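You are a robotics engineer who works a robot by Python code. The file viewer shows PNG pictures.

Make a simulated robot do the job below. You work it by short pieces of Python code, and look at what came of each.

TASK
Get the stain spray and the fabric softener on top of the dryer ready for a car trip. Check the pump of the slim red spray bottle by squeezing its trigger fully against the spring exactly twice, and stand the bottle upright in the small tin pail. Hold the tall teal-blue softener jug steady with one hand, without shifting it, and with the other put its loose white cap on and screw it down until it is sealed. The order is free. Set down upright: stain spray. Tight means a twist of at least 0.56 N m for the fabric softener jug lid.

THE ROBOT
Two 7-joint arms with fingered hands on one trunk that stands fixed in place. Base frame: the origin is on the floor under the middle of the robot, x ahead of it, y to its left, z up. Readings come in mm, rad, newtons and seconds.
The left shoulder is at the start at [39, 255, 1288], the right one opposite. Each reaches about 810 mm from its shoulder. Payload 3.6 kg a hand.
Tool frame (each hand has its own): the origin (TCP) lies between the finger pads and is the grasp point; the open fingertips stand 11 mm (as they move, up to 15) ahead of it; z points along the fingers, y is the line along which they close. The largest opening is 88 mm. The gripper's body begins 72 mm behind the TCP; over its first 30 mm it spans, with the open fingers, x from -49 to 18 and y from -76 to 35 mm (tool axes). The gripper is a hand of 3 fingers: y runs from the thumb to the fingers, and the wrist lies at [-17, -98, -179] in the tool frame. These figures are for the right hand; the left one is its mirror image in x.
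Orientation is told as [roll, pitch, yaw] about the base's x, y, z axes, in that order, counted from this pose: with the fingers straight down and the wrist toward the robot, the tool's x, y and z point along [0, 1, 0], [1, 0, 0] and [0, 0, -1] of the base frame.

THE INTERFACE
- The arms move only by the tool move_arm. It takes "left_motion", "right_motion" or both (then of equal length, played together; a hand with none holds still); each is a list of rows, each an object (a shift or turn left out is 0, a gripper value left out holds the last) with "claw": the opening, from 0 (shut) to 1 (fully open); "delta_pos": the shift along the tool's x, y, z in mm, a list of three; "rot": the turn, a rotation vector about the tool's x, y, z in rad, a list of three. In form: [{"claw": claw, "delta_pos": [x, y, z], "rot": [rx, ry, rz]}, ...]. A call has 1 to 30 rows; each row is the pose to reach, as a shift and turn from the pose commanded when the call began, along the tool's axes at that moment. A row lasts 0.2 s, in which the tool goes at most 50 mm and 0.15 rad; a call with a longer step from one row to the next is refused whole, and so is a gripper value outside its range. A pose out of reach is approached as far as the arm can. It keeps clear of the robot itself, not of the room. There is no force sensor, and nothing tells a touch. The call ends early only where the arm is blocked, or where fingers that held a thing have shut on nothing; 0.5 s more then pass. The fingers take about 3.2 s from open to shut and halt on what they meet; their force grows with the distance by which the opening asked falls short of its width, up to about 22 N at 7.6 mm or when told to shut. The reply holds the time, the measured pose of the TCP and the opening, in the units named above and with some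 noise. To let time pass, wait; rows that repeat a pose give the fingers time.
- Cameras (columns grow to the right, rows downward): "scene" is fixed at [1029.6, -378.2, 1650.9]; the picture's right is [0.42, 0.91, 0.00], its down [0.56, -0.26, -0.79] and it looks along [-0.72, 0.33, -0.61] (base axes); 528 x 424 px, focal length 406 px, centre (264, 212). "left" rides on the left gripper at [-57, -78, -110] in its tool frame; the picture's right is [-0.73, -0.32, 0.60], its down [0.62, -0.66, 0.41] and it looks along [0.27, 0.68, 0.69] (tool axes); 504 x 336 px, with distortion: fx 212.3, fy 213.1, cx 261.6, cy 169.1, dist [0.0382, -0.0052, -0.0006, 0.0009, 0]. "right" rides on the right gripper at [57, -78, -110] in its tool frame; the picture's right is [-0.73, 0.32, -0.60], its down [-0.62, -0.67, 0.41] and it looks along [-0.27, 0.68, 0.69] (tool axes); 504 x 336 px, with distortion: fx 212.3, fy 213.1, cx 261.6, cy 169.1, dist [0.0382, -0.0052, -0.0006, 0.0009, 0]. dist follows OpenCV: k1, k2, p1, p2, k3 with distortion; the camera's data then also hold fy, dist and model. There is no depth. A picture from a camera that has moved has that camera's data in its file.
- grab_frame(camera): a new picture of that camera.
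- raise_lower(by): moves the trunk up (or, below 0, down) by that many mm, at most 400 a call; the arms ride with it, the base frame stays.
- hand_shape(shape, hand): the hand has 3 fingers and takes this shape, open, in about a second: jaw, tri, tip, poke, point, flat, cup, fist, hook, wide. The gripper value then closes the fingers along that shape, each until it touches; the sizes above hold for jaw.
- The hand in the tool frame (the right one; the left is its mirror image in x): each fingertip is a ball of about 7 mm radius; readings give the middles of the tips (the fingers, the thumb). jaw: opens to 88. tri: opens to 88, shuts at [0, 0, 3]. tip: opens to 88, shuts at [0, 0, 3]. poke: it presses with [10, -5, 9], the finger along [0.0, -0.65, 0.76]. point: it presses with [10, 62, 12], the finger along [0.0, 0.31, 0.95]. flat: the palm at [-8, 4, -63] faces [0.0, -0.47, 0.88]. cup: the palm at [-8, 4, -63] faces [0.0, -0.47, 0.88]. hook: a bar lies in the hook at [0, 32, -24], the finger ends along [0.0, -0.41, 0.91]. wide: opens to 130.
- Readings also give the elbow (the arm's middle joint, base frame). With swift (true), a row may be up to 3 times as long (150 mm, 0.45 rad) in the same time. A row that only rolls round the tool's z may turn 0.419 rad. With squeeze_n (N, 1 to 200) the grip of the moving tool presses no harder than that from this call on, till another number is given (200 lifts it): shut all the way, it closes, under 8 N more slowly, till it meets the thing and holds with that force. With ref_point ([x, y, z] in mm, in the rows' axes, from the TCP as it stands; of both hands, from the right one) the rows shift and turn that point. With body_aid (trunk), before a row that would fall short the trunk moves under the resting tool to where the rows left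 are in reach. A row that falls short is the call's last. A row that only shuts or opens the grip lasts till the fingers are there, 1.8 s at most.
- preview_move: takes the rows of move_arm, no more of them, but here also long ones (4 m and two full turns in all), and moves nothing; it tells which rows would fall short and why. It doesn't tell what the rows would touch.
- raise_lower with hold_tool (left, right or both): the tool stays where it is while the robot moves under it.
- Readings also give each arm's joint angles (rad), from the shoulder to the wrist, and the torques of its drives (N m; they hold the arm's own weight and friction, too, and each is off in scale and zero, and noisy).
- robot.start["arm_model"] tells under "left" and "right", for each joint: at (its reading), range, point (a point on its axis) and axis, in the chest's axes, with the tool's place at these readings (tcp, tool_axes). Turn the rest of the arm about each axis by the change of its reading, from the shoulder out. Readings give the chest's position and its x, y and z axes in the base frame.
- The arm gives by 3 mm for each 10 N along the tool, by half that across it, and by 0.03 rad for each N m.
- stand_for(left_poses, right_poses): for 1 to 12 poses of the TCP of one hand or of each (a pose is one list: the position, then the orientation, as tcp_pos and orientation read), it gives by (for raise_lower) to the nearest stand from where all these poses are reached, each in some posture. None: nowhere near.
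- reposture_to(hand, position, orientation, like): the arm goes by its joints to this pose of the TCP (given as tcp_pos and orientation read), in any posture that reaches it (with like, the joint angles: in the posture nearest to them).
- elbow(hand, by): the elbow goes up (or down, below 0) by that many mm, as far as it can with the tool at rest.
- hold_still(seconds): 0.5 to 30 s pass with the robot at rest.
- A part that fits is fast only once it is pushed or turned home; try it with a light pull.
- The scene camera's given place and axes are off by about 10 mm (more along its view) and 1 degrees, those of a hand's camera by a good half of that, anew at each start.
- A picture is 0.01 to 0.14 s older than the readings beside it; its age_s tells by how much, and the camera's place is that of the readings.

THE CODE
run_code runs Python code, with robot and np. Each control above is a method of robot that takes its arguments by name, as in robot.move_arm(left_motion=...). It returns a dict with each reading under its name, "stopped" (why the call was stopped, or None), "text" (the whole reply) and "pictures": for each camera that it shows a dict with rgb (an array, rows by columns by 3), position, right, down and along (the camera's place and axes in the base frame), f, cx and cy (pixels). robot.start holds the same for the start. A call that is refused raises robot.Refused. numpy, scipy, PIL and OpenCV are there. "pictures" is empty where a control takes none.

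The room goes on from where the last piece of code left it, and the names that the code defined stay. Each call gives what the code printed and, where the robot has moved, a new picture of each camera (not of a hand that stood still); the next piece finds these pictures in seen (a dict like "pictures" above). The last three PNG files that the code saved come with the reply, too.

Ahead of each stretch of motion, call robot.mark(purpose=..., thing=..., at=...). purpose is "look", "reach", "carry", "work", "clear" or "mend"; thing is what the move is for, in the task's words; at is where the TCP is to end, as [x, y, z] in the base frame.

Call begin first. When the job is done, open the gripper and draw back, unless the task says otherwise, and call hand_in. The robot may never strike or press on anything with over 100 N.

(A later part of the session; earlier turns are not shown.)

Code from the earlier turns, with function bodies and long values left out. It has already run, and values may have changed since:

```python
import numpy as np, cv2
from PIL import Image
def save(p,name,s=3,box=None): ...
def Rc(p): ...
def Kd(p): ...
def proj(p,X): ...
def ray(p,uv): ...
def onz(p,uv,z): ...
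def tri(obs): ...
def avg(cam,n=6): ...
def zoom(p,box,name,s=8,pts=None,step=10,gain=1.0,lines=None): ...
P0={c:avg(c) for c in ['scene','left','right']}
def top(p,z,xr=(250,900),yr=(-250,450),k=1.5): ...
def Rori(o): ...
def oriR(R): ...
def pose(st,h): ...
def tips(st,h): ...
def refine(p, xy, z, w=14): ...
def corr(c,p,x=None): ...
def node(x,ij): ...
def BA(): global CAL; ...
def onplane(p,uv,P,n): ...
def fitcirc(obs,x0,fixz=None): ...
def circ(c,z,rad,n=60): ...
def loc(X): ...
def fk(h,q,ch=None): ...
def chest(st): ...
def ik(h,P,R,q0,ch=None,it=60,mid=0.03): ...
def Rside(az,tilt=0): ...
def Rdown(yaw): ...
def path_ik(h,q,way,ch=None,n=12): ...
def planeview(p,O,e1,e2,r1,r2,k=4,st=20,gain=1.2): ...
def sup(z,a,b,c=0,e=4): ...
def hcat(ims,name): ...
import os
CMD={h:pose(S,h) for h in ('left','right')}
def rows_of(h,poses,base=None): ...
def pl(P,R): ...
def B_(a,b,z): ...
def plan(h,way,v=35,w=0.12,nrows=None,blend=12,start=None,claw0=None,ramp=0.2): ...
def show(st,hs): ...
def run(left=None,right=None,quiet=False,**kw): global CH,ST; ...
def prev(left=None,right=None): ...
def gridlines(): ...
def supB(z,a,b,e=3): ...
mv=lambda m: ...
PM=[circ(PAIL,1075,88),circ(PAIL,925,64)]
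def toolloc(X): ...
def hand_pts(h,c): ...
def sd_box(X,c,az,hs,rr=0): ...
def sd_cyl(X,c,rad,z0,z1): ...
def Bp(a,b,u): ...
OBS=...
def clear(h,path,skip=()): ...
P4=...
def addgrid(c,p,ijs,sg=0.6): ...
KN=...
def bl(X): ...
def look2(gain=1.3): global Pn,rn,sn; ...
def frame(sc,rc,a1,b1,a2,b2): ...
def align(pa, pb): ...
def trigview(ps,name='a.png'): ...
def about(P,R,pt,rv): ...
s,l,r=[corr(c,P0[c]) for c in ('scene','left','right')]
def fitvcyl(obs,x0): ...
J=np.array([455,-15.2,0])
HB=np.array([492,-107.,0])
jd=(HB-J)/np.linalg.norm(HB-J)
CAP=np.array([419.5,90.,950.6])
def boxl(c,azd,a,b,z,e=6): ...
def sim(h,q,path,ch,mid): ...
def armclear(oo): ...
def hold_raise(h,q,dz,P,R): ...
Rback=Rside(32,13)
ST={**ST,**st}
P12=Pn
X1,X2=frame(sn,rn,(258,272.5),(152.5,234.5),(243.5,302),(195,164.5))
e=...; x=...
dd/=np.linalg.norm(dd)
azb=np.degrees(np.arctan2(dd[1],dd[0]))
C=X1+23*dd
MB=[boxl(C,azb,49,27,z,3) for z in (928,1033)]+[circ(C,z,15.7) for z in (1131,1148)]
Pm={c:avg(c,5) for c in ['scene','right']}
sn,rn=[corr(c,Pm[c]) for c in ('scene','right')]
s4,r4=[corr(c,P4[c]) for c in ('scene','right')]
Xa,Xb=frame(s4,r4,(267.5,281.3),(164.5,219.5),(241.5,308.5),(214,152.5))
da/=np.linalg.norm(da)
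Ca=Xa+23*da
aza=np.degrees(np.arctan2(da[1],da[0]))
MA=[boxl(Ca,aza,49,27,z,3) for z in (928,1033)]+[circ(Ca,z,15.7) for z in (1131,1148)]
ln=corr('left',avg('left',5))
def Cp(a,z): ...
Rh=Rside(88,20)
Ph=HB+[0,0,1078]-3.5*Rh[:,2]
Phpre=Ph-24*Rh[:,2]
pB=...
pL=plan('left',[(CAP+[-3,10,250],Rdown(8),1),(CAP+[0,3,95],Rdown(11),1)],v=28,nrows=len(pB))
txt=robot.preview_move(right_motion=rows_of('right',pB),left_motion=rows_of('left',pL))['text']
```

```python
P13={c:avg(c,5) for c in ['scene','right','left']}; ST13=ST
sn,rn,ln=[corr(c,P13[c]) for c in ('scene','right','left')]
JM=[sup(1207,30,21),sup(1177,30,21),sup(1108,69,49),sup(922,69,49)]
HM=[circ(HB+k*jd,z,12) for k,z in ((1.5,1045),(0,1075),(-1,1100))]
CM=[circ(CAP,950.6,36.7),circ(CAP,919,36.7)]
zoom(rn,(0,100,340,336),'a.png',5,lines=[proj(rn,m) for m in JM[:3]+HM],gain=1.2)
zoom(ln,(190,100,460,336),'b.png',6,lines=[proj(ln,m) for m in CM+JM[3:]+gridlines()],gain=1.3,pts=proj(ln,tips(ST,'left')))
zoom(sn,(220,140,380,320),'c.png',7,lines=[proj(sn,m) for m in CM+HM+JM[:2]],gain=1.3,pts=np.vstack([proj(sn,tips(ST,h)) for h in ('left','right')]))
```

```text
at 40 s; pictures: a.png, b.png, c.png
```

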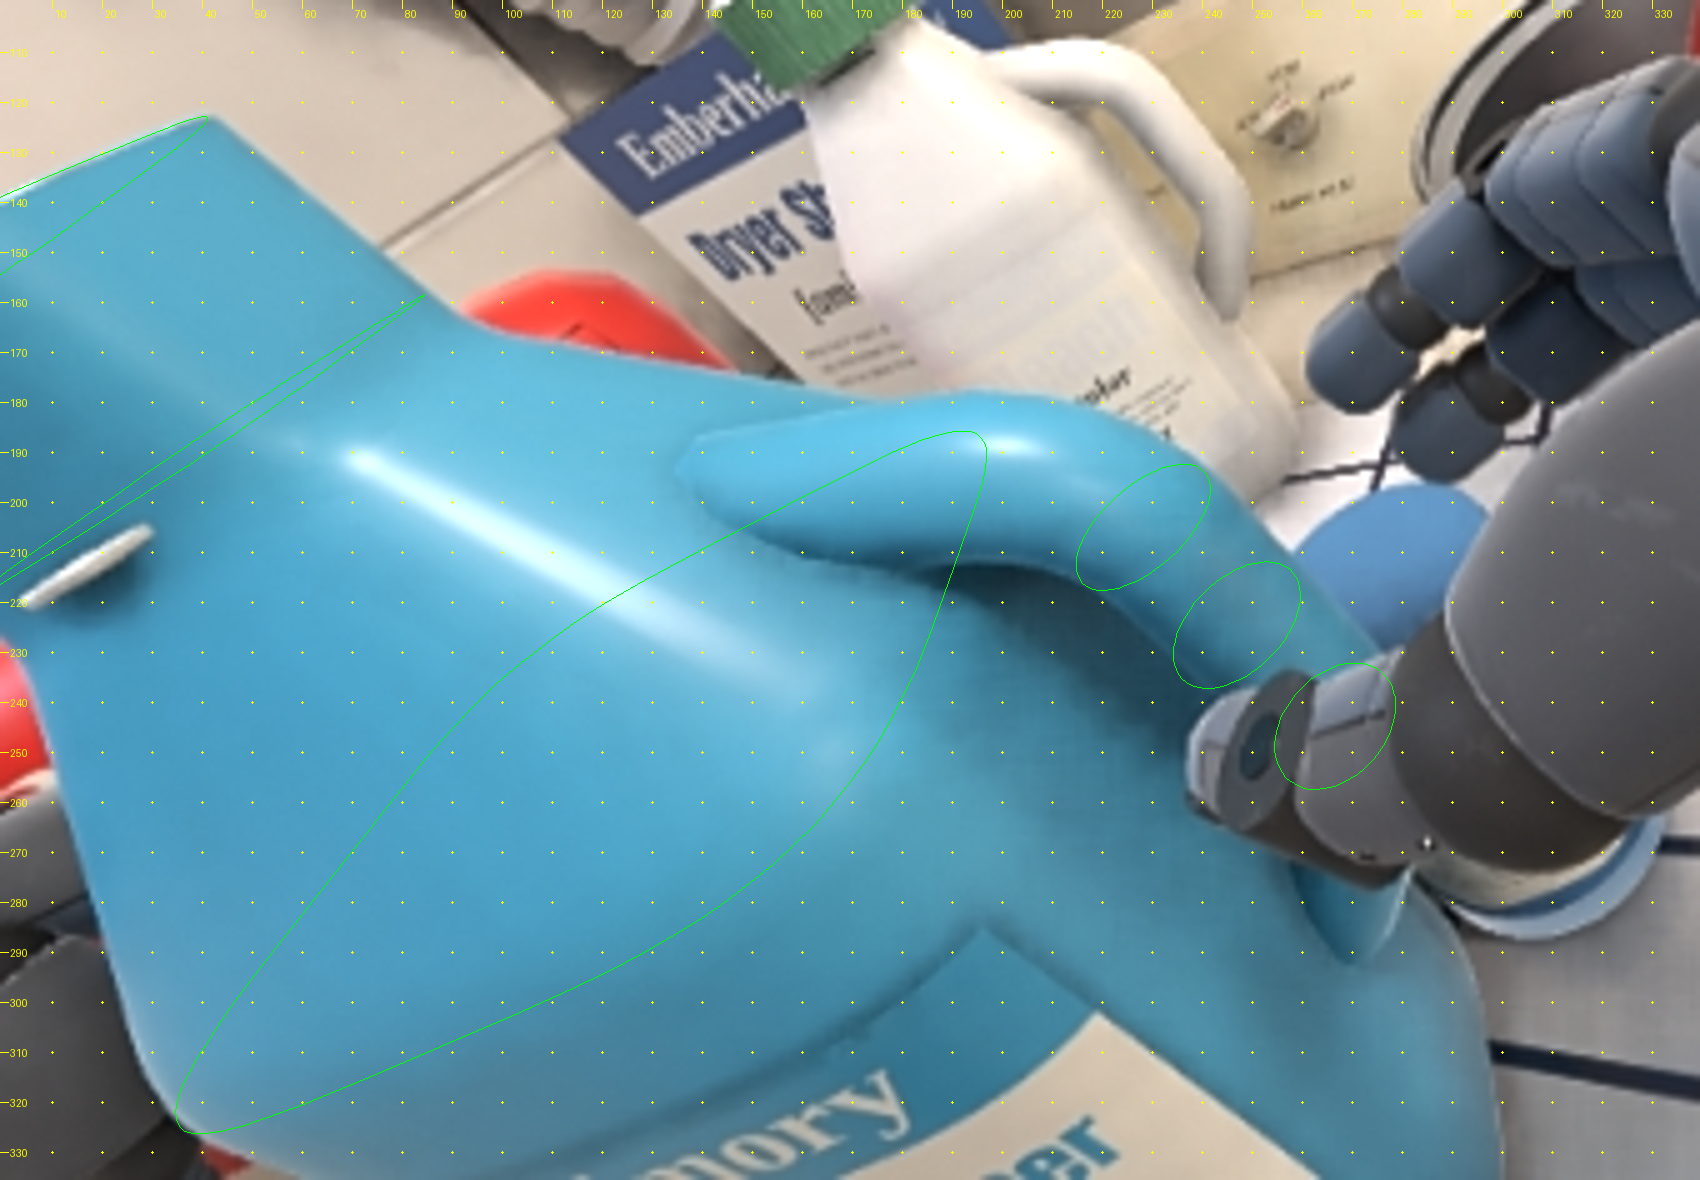

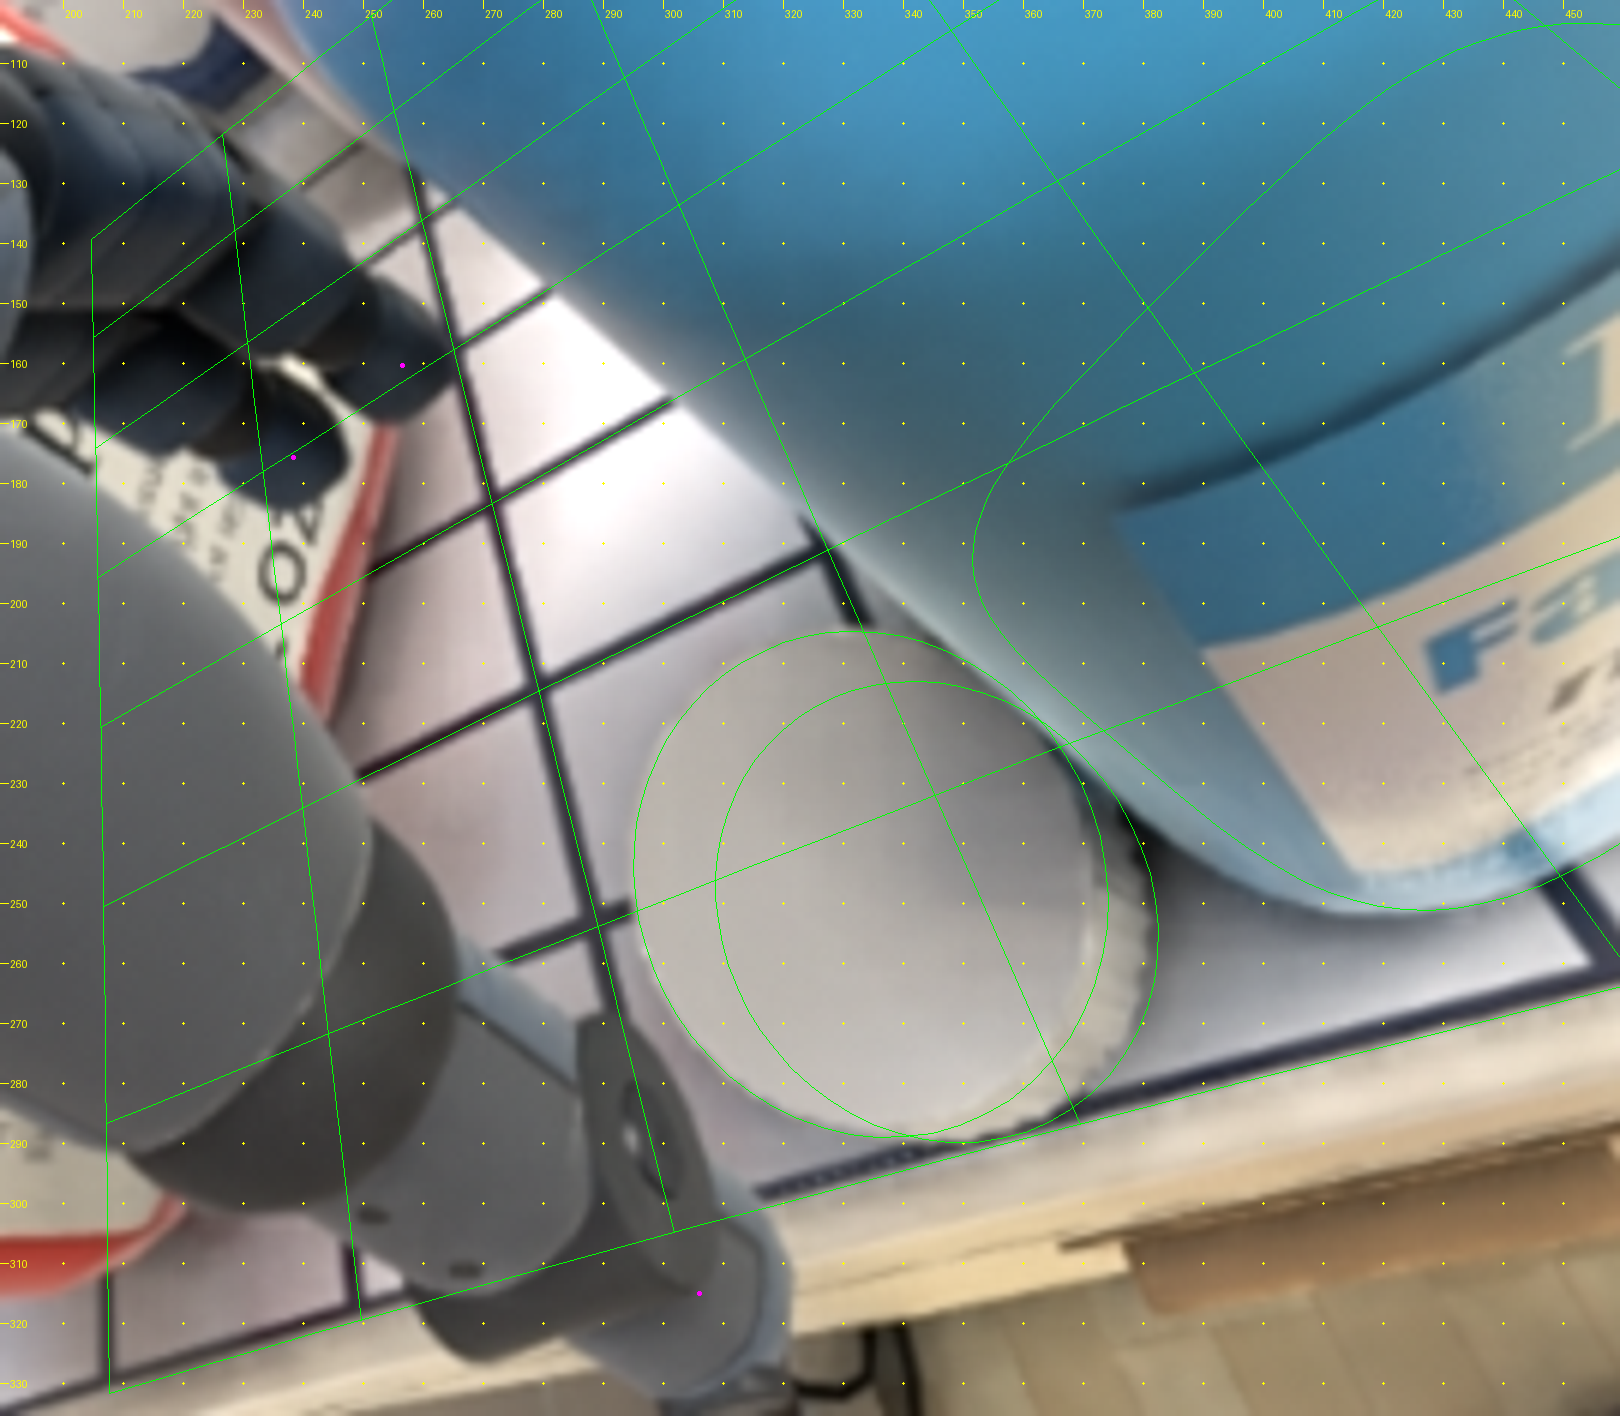

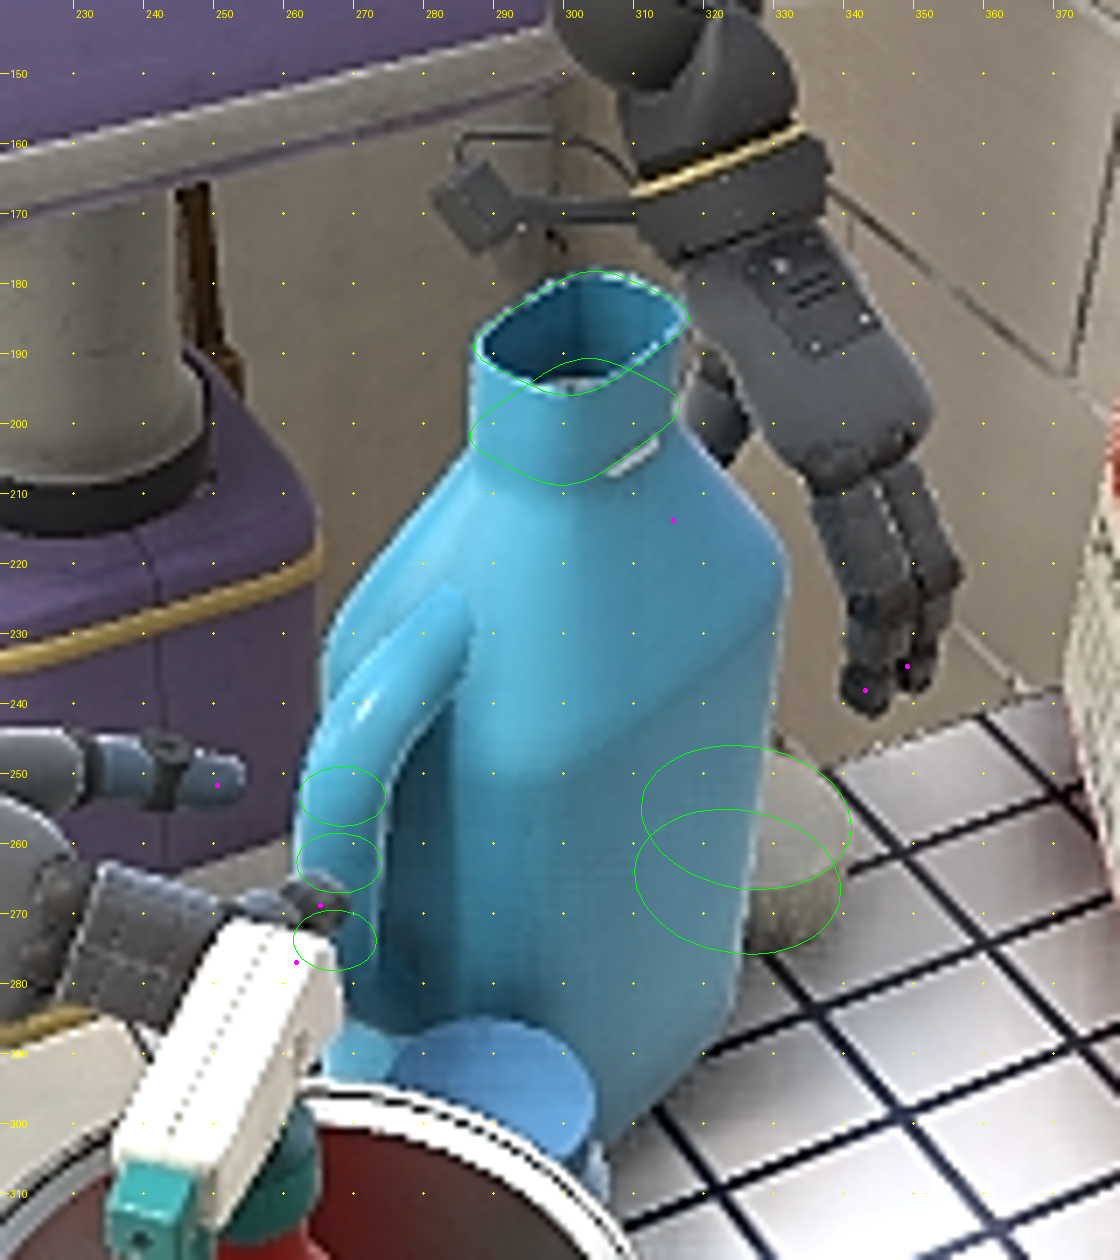

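```python
def off(h): return pose(ST,h)[0]-CMD[h][0]
print('cap',fitcirc([(s,[(329.5,246.5),(335,249),(339.5,253.5),(340.5,259),(337,264),(331,266.3)]),(ln,[(295.5,243),(300,221),(312,209),(330,204.5),(350,211),(366,228),(372,250),(368,272),(356,285),(335,288.5),(315,281),(301,265)])],[420,90,950,35]))
CAP=np.array([419.8,90.7,951])
PcapT=np.array([*CAP[:2],940.]); Rcap=Rdown(11)
pL=plan('left',[(PcapT+[0,0,35]-off('left'),Rcap,1),(PcapT-off('left'),Rcap,1)],v=20)
pR=plan('right',[(Ph+[0.3,0.5,0]-off('right'),Rh,0.42)],nrows=4); pR+=[(pR[-1][0],Rh,c) for c in (0.38,0.35)]
run(left=pL,right=pR)
robot.mark(purpose='work',thing='fabric softener jug (hold steady)',at=Ph.tolist())
run(right=[(*CMD['right'],0.0)])
P14={c:avg(c,5) for c in ['scene','right','left']}; ST14=ST
sn,rn,ln=[corr(c,P14[c]) for c in ('scene','right','left')]
CM=[circ(CAP,951,35.5),circ(CAP,919,35.5)]
zoom(rn,(0,100,340,336),'a.png',4,lines=[proj(rn,m) for m in JM[:3]+HM],gain=1.2)
zoom(ln,(190,100,460,336),'b.png',5,lines=[proj(ln,m) for m in CM],gain=1.3,pts=proj(ln,tips(ST,'left')))
zoom(sn,(220,120,440,320),'c.png',6,lines=[proj(sn,m) for m in CM+HM+JM[:2]],gain=1.3,pts=np.vstack([proj(sn,tips(ST,h)) for h in ('left','right')]))
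```

```text
cap (array([419.828,  90.154, 951.116,  36.264]), array([ 0.4, -0.6, -1. , -0.8, -0. ,  0.5, -0.5,  1.5,  1.4,  0.3, -1.1, -1.3, -0.8,  0.8,  1.4,  0.3, -0.2, -0.5]))
t 41.8 stopped None chest [4.8, -1.1, 1468.4]
left [419.6  91.  938.3] dP [-2.6 -0.1  1.7] dR [0.002 0.004 0.004] w 87.6 tips [[-10.1, 50.7, 2.7], [9.4, 50.8, 2.4], [0.1, -50.2, 1.0]] 
  q [0.833, 0.337, -1.751, 1.454, 0.161, -1.211, 1.824] tau [10.09, -1.2, 4.0, 2.24, -0.65, -0.24, 0.02] elbow [243.7, 330.2, 1257.1]
right [ 491.3 -109.1 1078.9] dP [ 0.  -0.7  0.7] dR [ 0.001  0.002 -0.   ] w 31.4 tips [[9.8, 20.9, 3.2], [-10.1, 21.7, 2.7], [0.2, -24.4, 1.9]] 
  q [0.534, 0.651, -1.094, 1.375, -0.295, 0.209, 2.423] tau [10.76, 2.87, 3.76, 3.1, 0.05, 0.26, -0.07] elbow [167.8, -421.8, 1247.8]
t 43.1 stopped None chest [5.0, -1.1, 1468.4]
right [ 491.5 -109.2 1078.9] dP [ 0.2 -0.8  0.7] dR [0.    0.001 0.001] w 19.2 tips [[10.3, 16.5, 2.7], [-9.6, 16.3, 3.3], [-0.7, -17.8, 2.1]] 
  q [0.534, 0.651, -1.093, 1.375, -0.297, 0.209, 2.419] tau [9.06, 2.3, 3.53, 2.97, 0.02, 0.43, -0.04] elbow [167.8, -421.8, 1247.8]
at 43 s; pictures: scene, right, left, a.png, b.png, c.png
```

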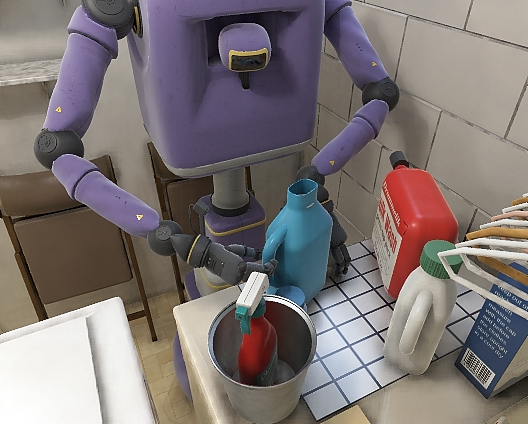

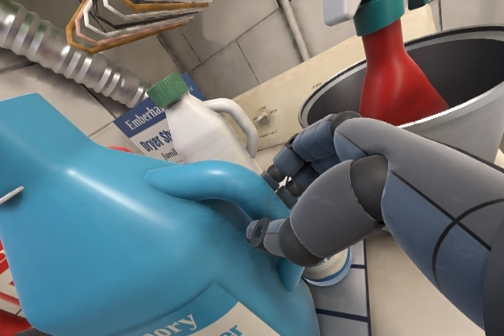

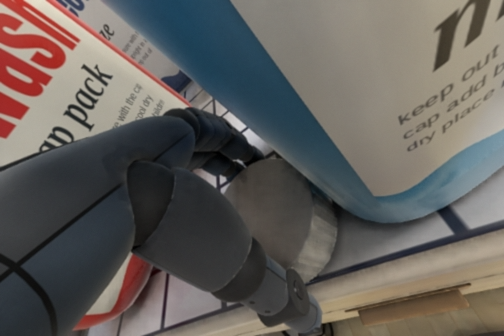

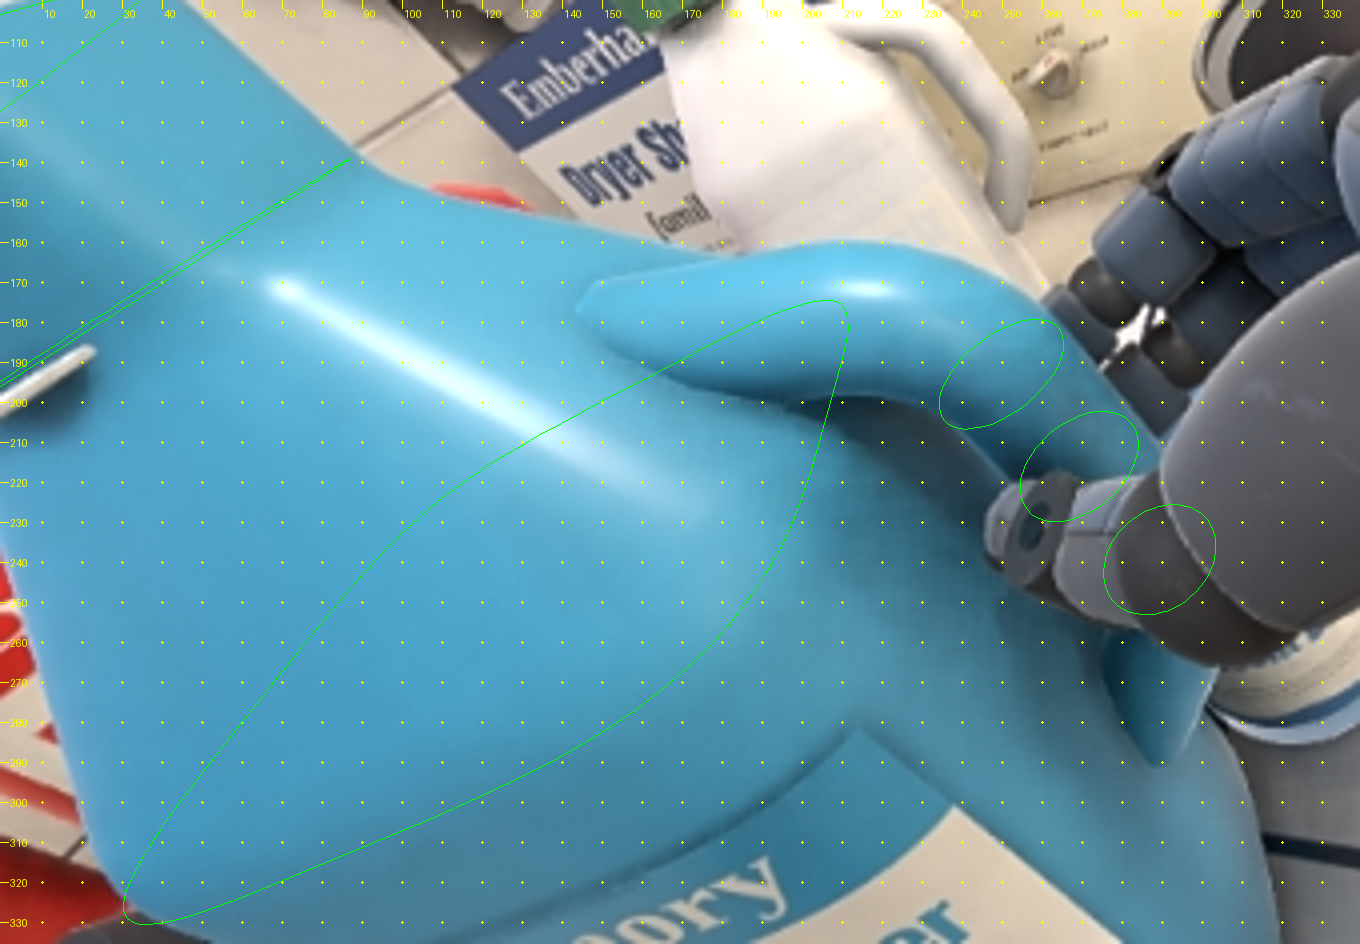

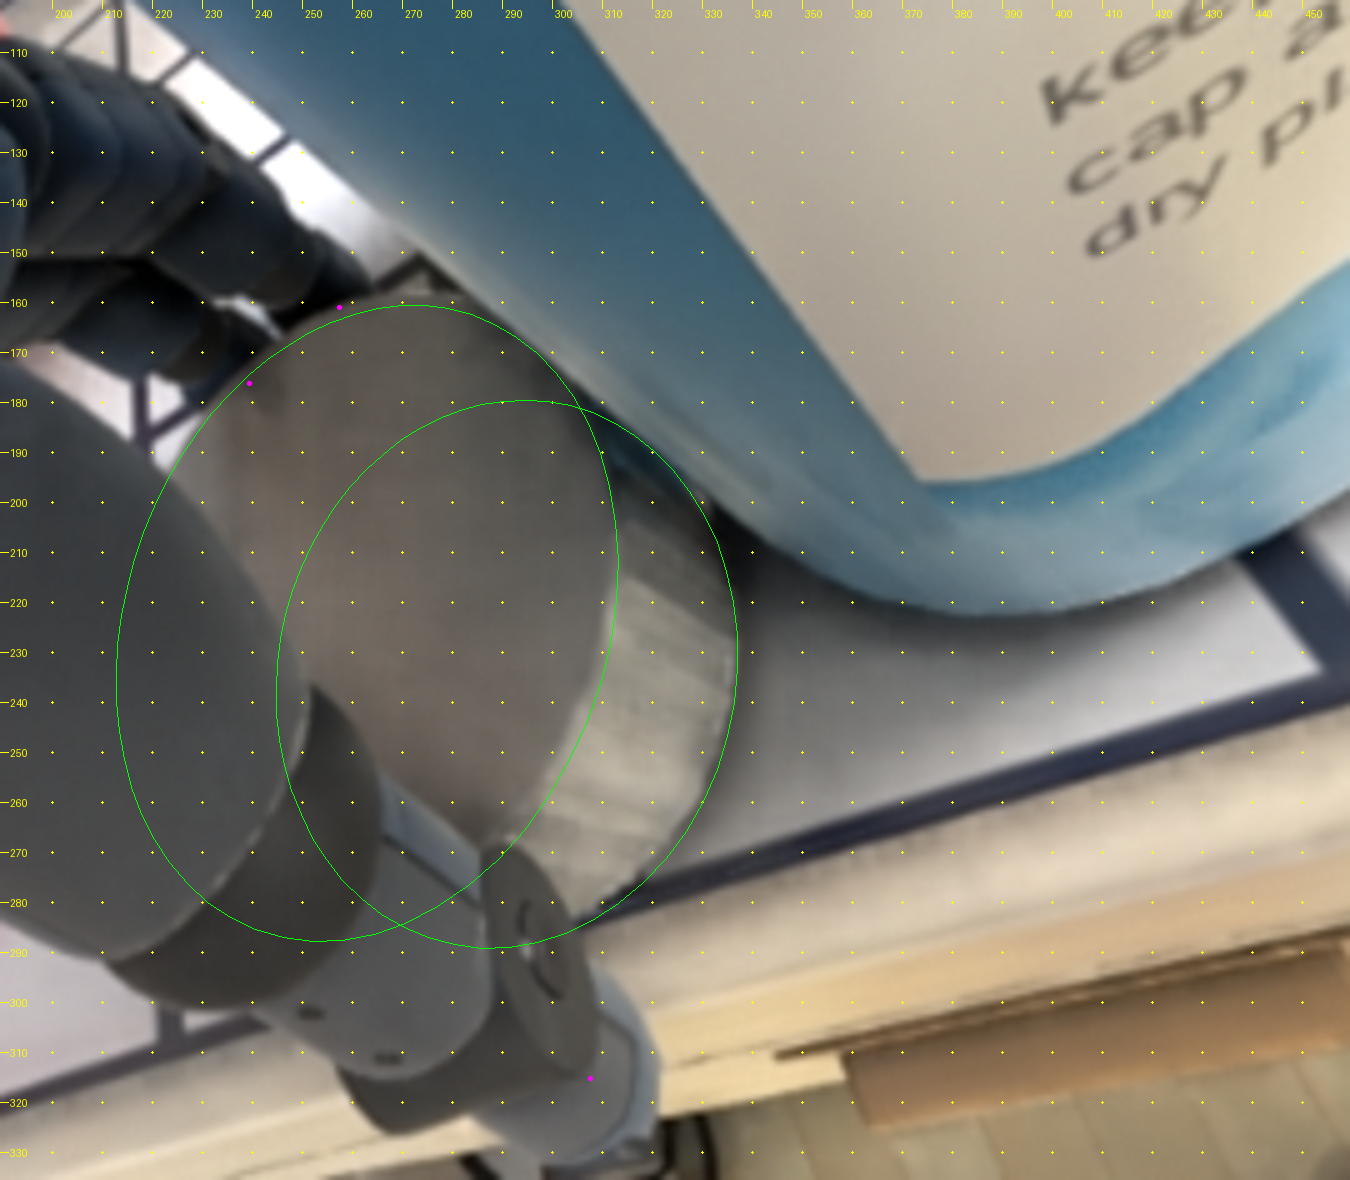

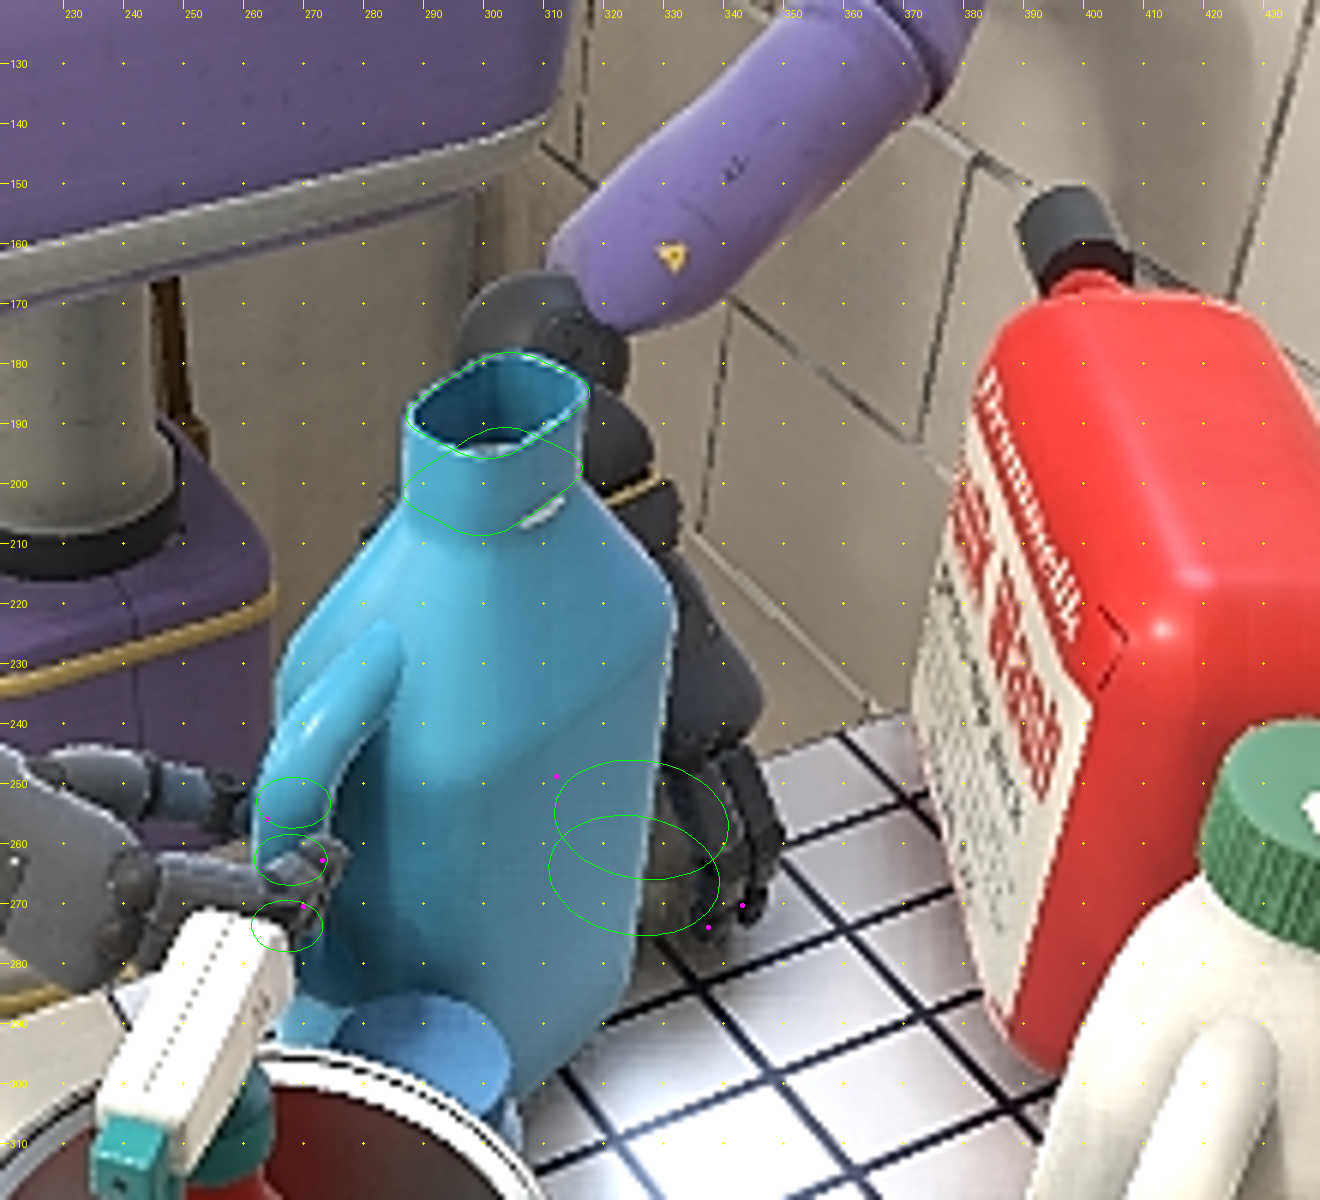

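```python
robot.mark(purpose='reach',thing='white cap',at=PcapT.tolist())
Pl=CMD['left'][0]+[0.8,0.3,1.5]
run(left=[(Pl,Rcap,0.93),(Pl,Rcap,0.0)]); ST15=ST
P15={'left':avg('left',5)}
if 60<ST['left_width']<80:
    Pab=J+[0,0,1241]-off('left')
    pU=plan('left',[(Pl+[-3,8,30],Rcap),(Pl+[-3,8,190],Rdown(13)),(np.array([428,72,1240]),Rdown(30)),(np.array([445,20,1250]),Rdown(43)),(Pab,Rdown(50))],v=32,w=0.11)
    clear('left',[(a,b,0.8) for a,b,c in pU])
    print('cap clearance',[round(min(OBS[k](circ(a+off('left'),a[2]-19,36)).min() for k in ('jug','jugsh','jugneck'))) for a,b,c in pU])
    prev(left=pU)
    robot.mark(purpose='carry',thing='white cap',at=(J+[0,0,1203]).tolist())
    run(left=pU)
    P16={c:avg(c,5) for c in ['scene','right','left']}; ST16=ST
    sn,rn,ln=[corr(c,P16[c]) for c in ('scene','right','left')]
    def capm():
        P,R=pose(ST,'left'); return [circ((0,0),z,35.5)@R.T+P for z in (-11.5,20.5)]
    zoom(rn,(0,0,260,240),'a.png',4,lines=[proj(rn,m) for m in JM[:2]+capm()],gain=1.2)
    zoom(ln,(190,100,460,336),'b.png',5,lines=[proj(ln,m) for m in capm()+JM[:3]],gain=1.3,pts=proj(ln,tips(ST,'left')))
    zoom(sn,(260,130,350,230),'c.png',12,lines=[proj(sn,m) for m in capm()+JM[:2]],gain=1.3,pts=proj(sn,tips(ST,'left')))
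```

```text
t 44.8 stopped None chest [5.0, -1.1, 1468.4]
left [420.6  91.7 939.2] dP [-2.4  0.3  1.1] dR [0.002 0.004 0.004] w 68.3 tips [[-9.7, 42.3, 2.5], [9.1, 41.9, 3.6], [1.0, -39.8, 3.1]] 
  q [0.834, 0.34, -1.749, 1.461, 0.162, -1.215, 1.822] tau [10.42, -0.94, 4.05, 2.3, -0.54, -0.12, -0.03] elbow [242.5, 332.3, 1260.4]
{'jug': (16.7, 0, 42), 'jugsh': (37.3, 4, 42), 'jugneck': (24.0, 16, 8), 'red': (55.9, 3, 24), 'top': (9.4, 0, 0)}
cap clearance [7, 11, 14, 15, 15, 15, 15, 14, 21, 24, 32, 23, 17, 20, 16, 13, 13]
every row is in reach
left fingertips at the last pose, as now bent (base frame): [[490.0, 10.0, 1240.0], [474.0, 22.0, 1240.0], [429.0, -46.0, 1240.0]]
t 49.2 stopped None chest [6.2, -2.0, 1468.1]
left [ 455.5  -14.  1244.2] dP [-1.9  1.5  4.3] dR [ 0.    -0.001  0.   ] w 67.3 tips [[-9.8, 42.9, 4.6], [10.1, 41.8, 3.7], [0.1, -39.8, 2.6]] 
  q [1.543, -0.061, -1.677, 1.454, 1.091, -1.929, 2.332] tau [13.18, 0.13, 5.26, 0.2, -0.55, -0.35, -0.03] elbow [332.2, 205.2, 1453.1]
at 49 s; pictures: scene, left, a.png, b.png, c.png
```

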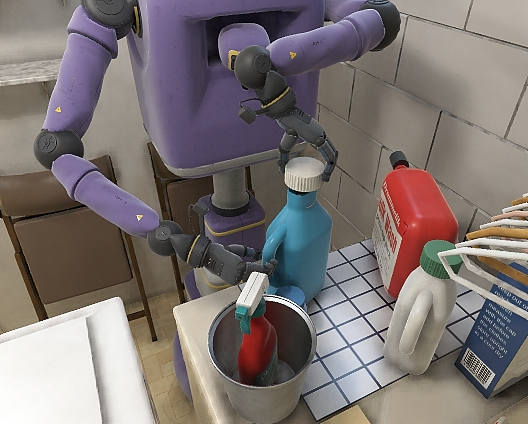

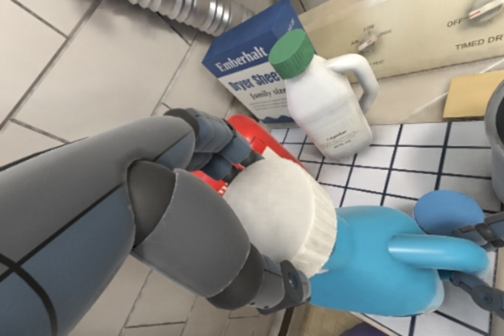

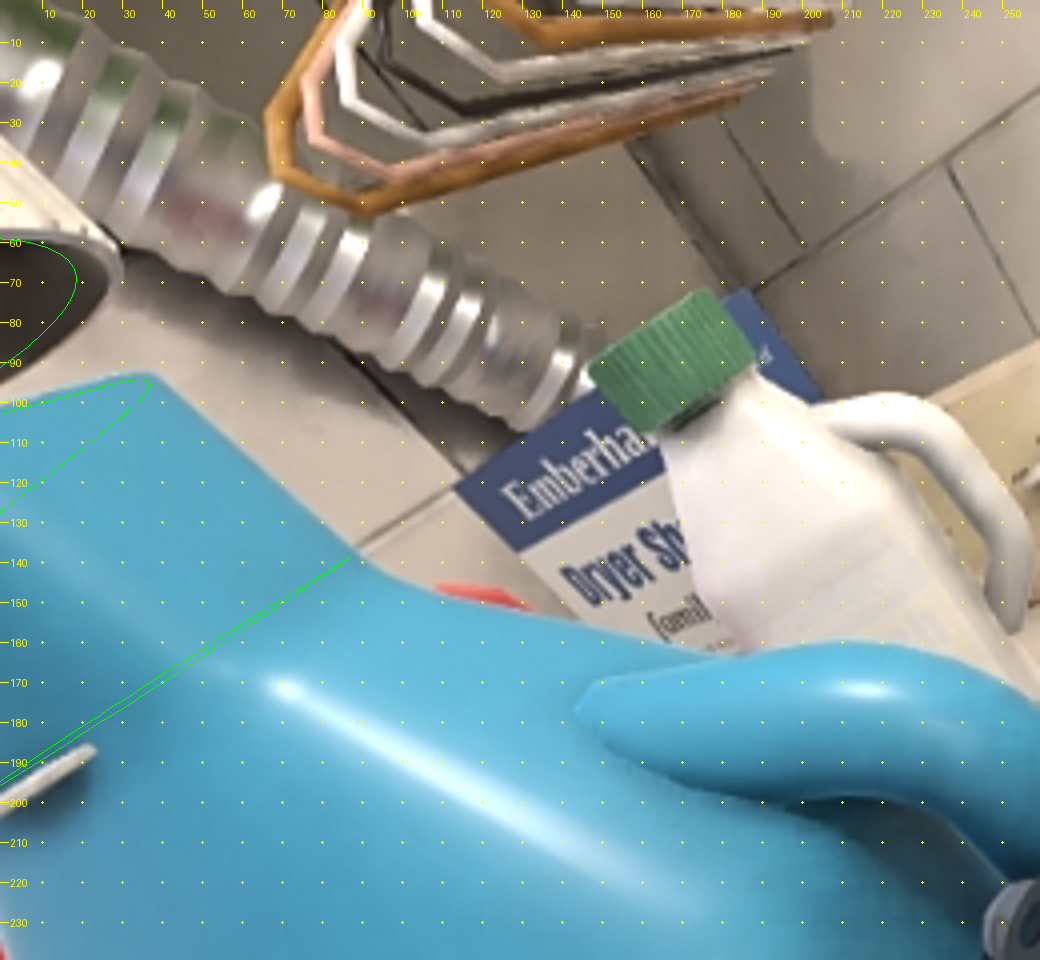

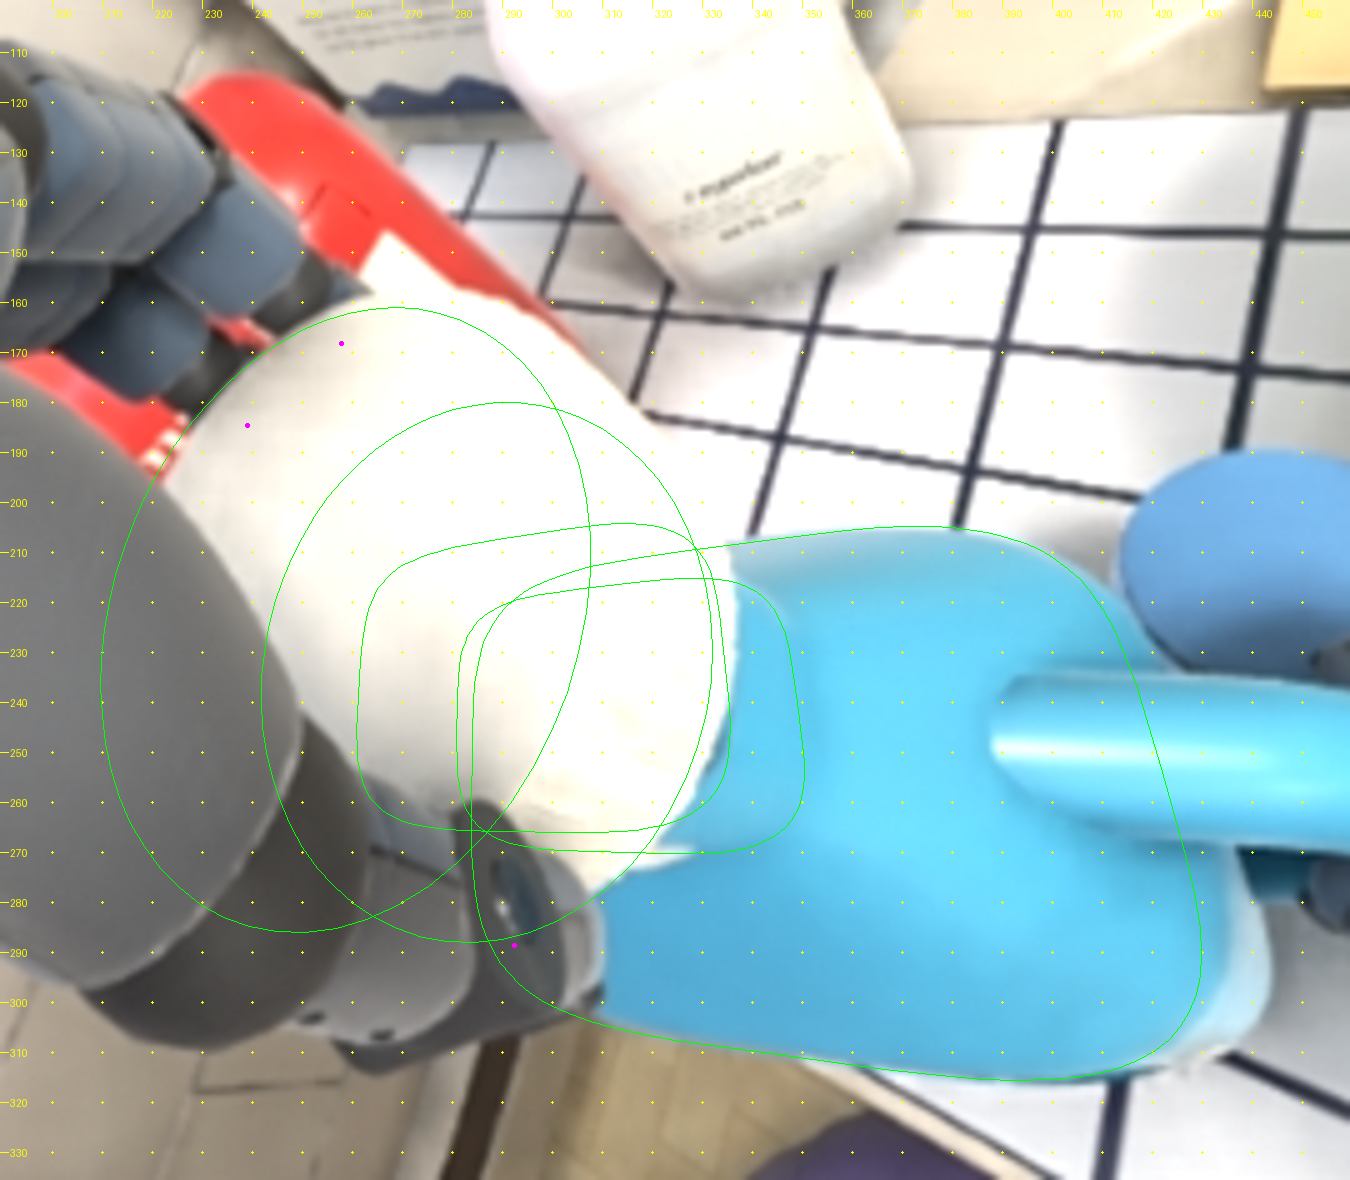

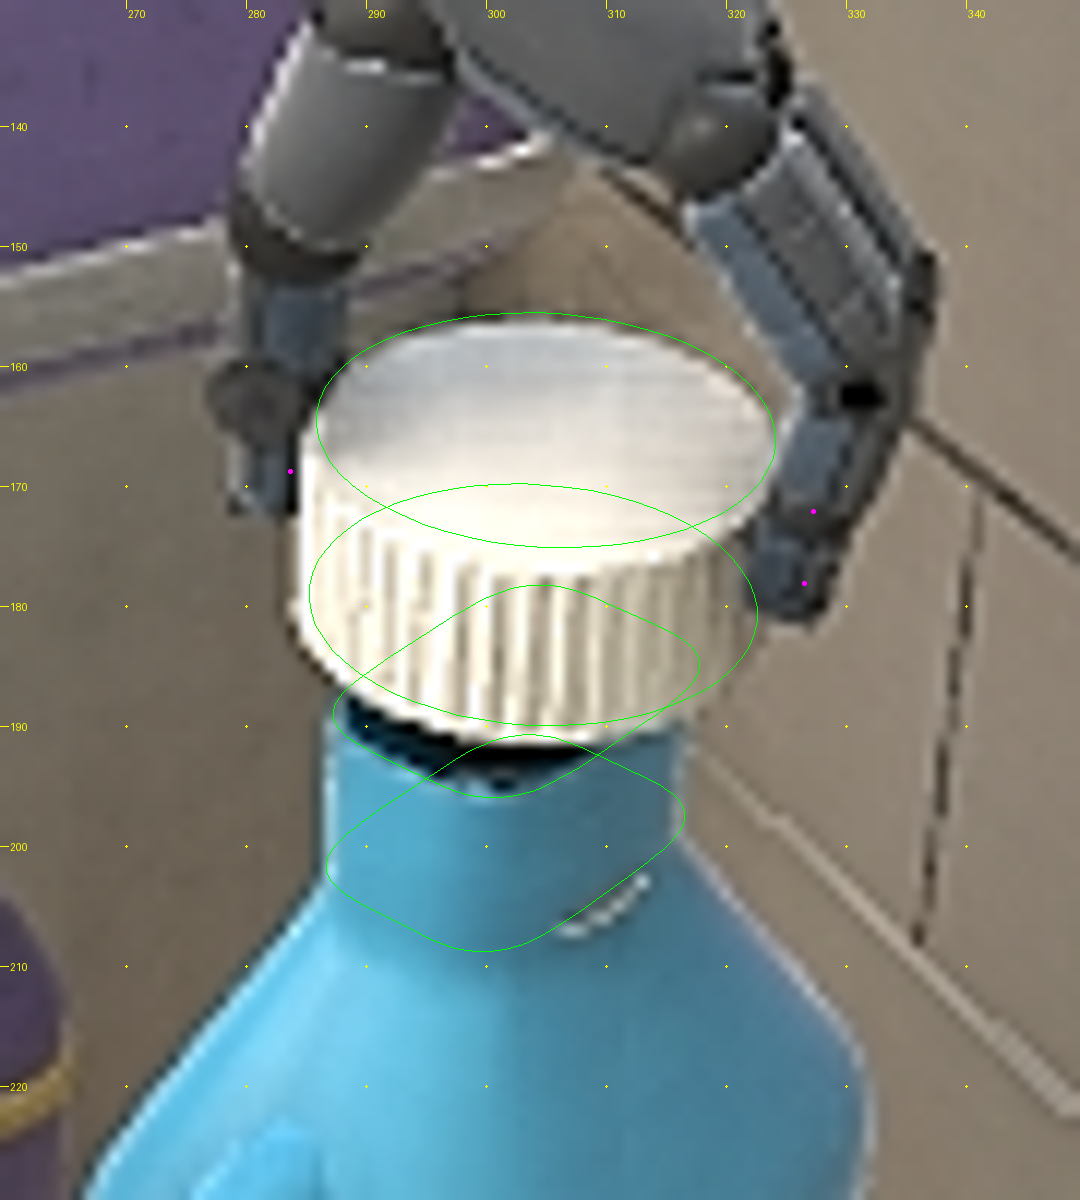

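```python
addgrid('left',P16['left'],[(5,2),(6,2),(4,2),(5,1),(6,1),(5,3),(4,3)])
addgrid('left',P13['left'],[(2,4),(3,4)],0.8)
t13=tips(ST13,'left'); t16=tips(ST16,'left'); t13r=tips(ST13,'right')
KN+=[('scene',P13['scene'],t13[0],np.array((343,238)),1.),('scene',P13['scene'],t13[1],np.array((349.5,234.5)),1.),('scene',P16['scene'],t16[0],np.array((325.3,178.2)),1.),('scene',P13['scene'],t13r[2],np.array((250.7,251.2)),1.)]
o=BA()
sn,rn,ln=[corr(c,P16[c]) for c in ('scene','right','left')]
zoom(ln,(210,145,350,300),'a.png',9,gain=0.9,step=5)
l=corr('left',P0['left']); zoom(l,(350,145,445,235),'b.png',12,gain=1.2,step=5)
zoom(sn,(275,150,335,215),'c.png',16,gain=0.95,step=5)
```

```text
(5, 2) [389.9 168.8] [1.8 0.2] | (6, 2) [395.9 145.3] [1.9 0.1] | (4, 2) [383.6 193.6] [1.7 0.3] | (5, 1) [439.  173.3] [2.1 0.2] | (6, 1) [444.4 146.4] [2.1 0.1] | (5, 3) [352.  165.2] [1.7 0.2] | (4, 3) [345.6 187.2] [1.6 0.3] | 
(2, 4) [279.  214.4] [-0.3 -0.3] | (3, 4) [271.5 183.4] [-0.  -0.1] | 
cams [[ 0.293 -7.97  20.742 -0.009 -0.015 -0.009]
 [-5.211 -4.515 13.797 -0.    -0.005  0.003]
 [-2.1    0.207 -4.094  0.001  0.011 -0.003]] 
sd [[1.9   1.917 1.787 0.002 0.002 0.002]
 [0.847 0.805 1.084 0.002 0.002 0.002]
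 [0.582 0.743 1.095 0.002 0.001 0.002]] 
grid [ 383.55  -134.49   918.319   51.112   71.235   -0.002] [0.635 0.564 1.098 0.108 0.155 0.002] rms 0.5514922196358025
seamb [ 425.148 -217.945 1182.482]
seamf [ 446.287 -278.505 1188.264]
blue [ 543.11   -85.42  1016.194]
sb4 [ 632.85  -179.698 1189.687]
sf4 [ 663.827 -235.19  1191.21 ]
nz4 [ 665.357 -252.445 1186.17 ]
at 49 s; pictures: a.png, b.png, c.png
```

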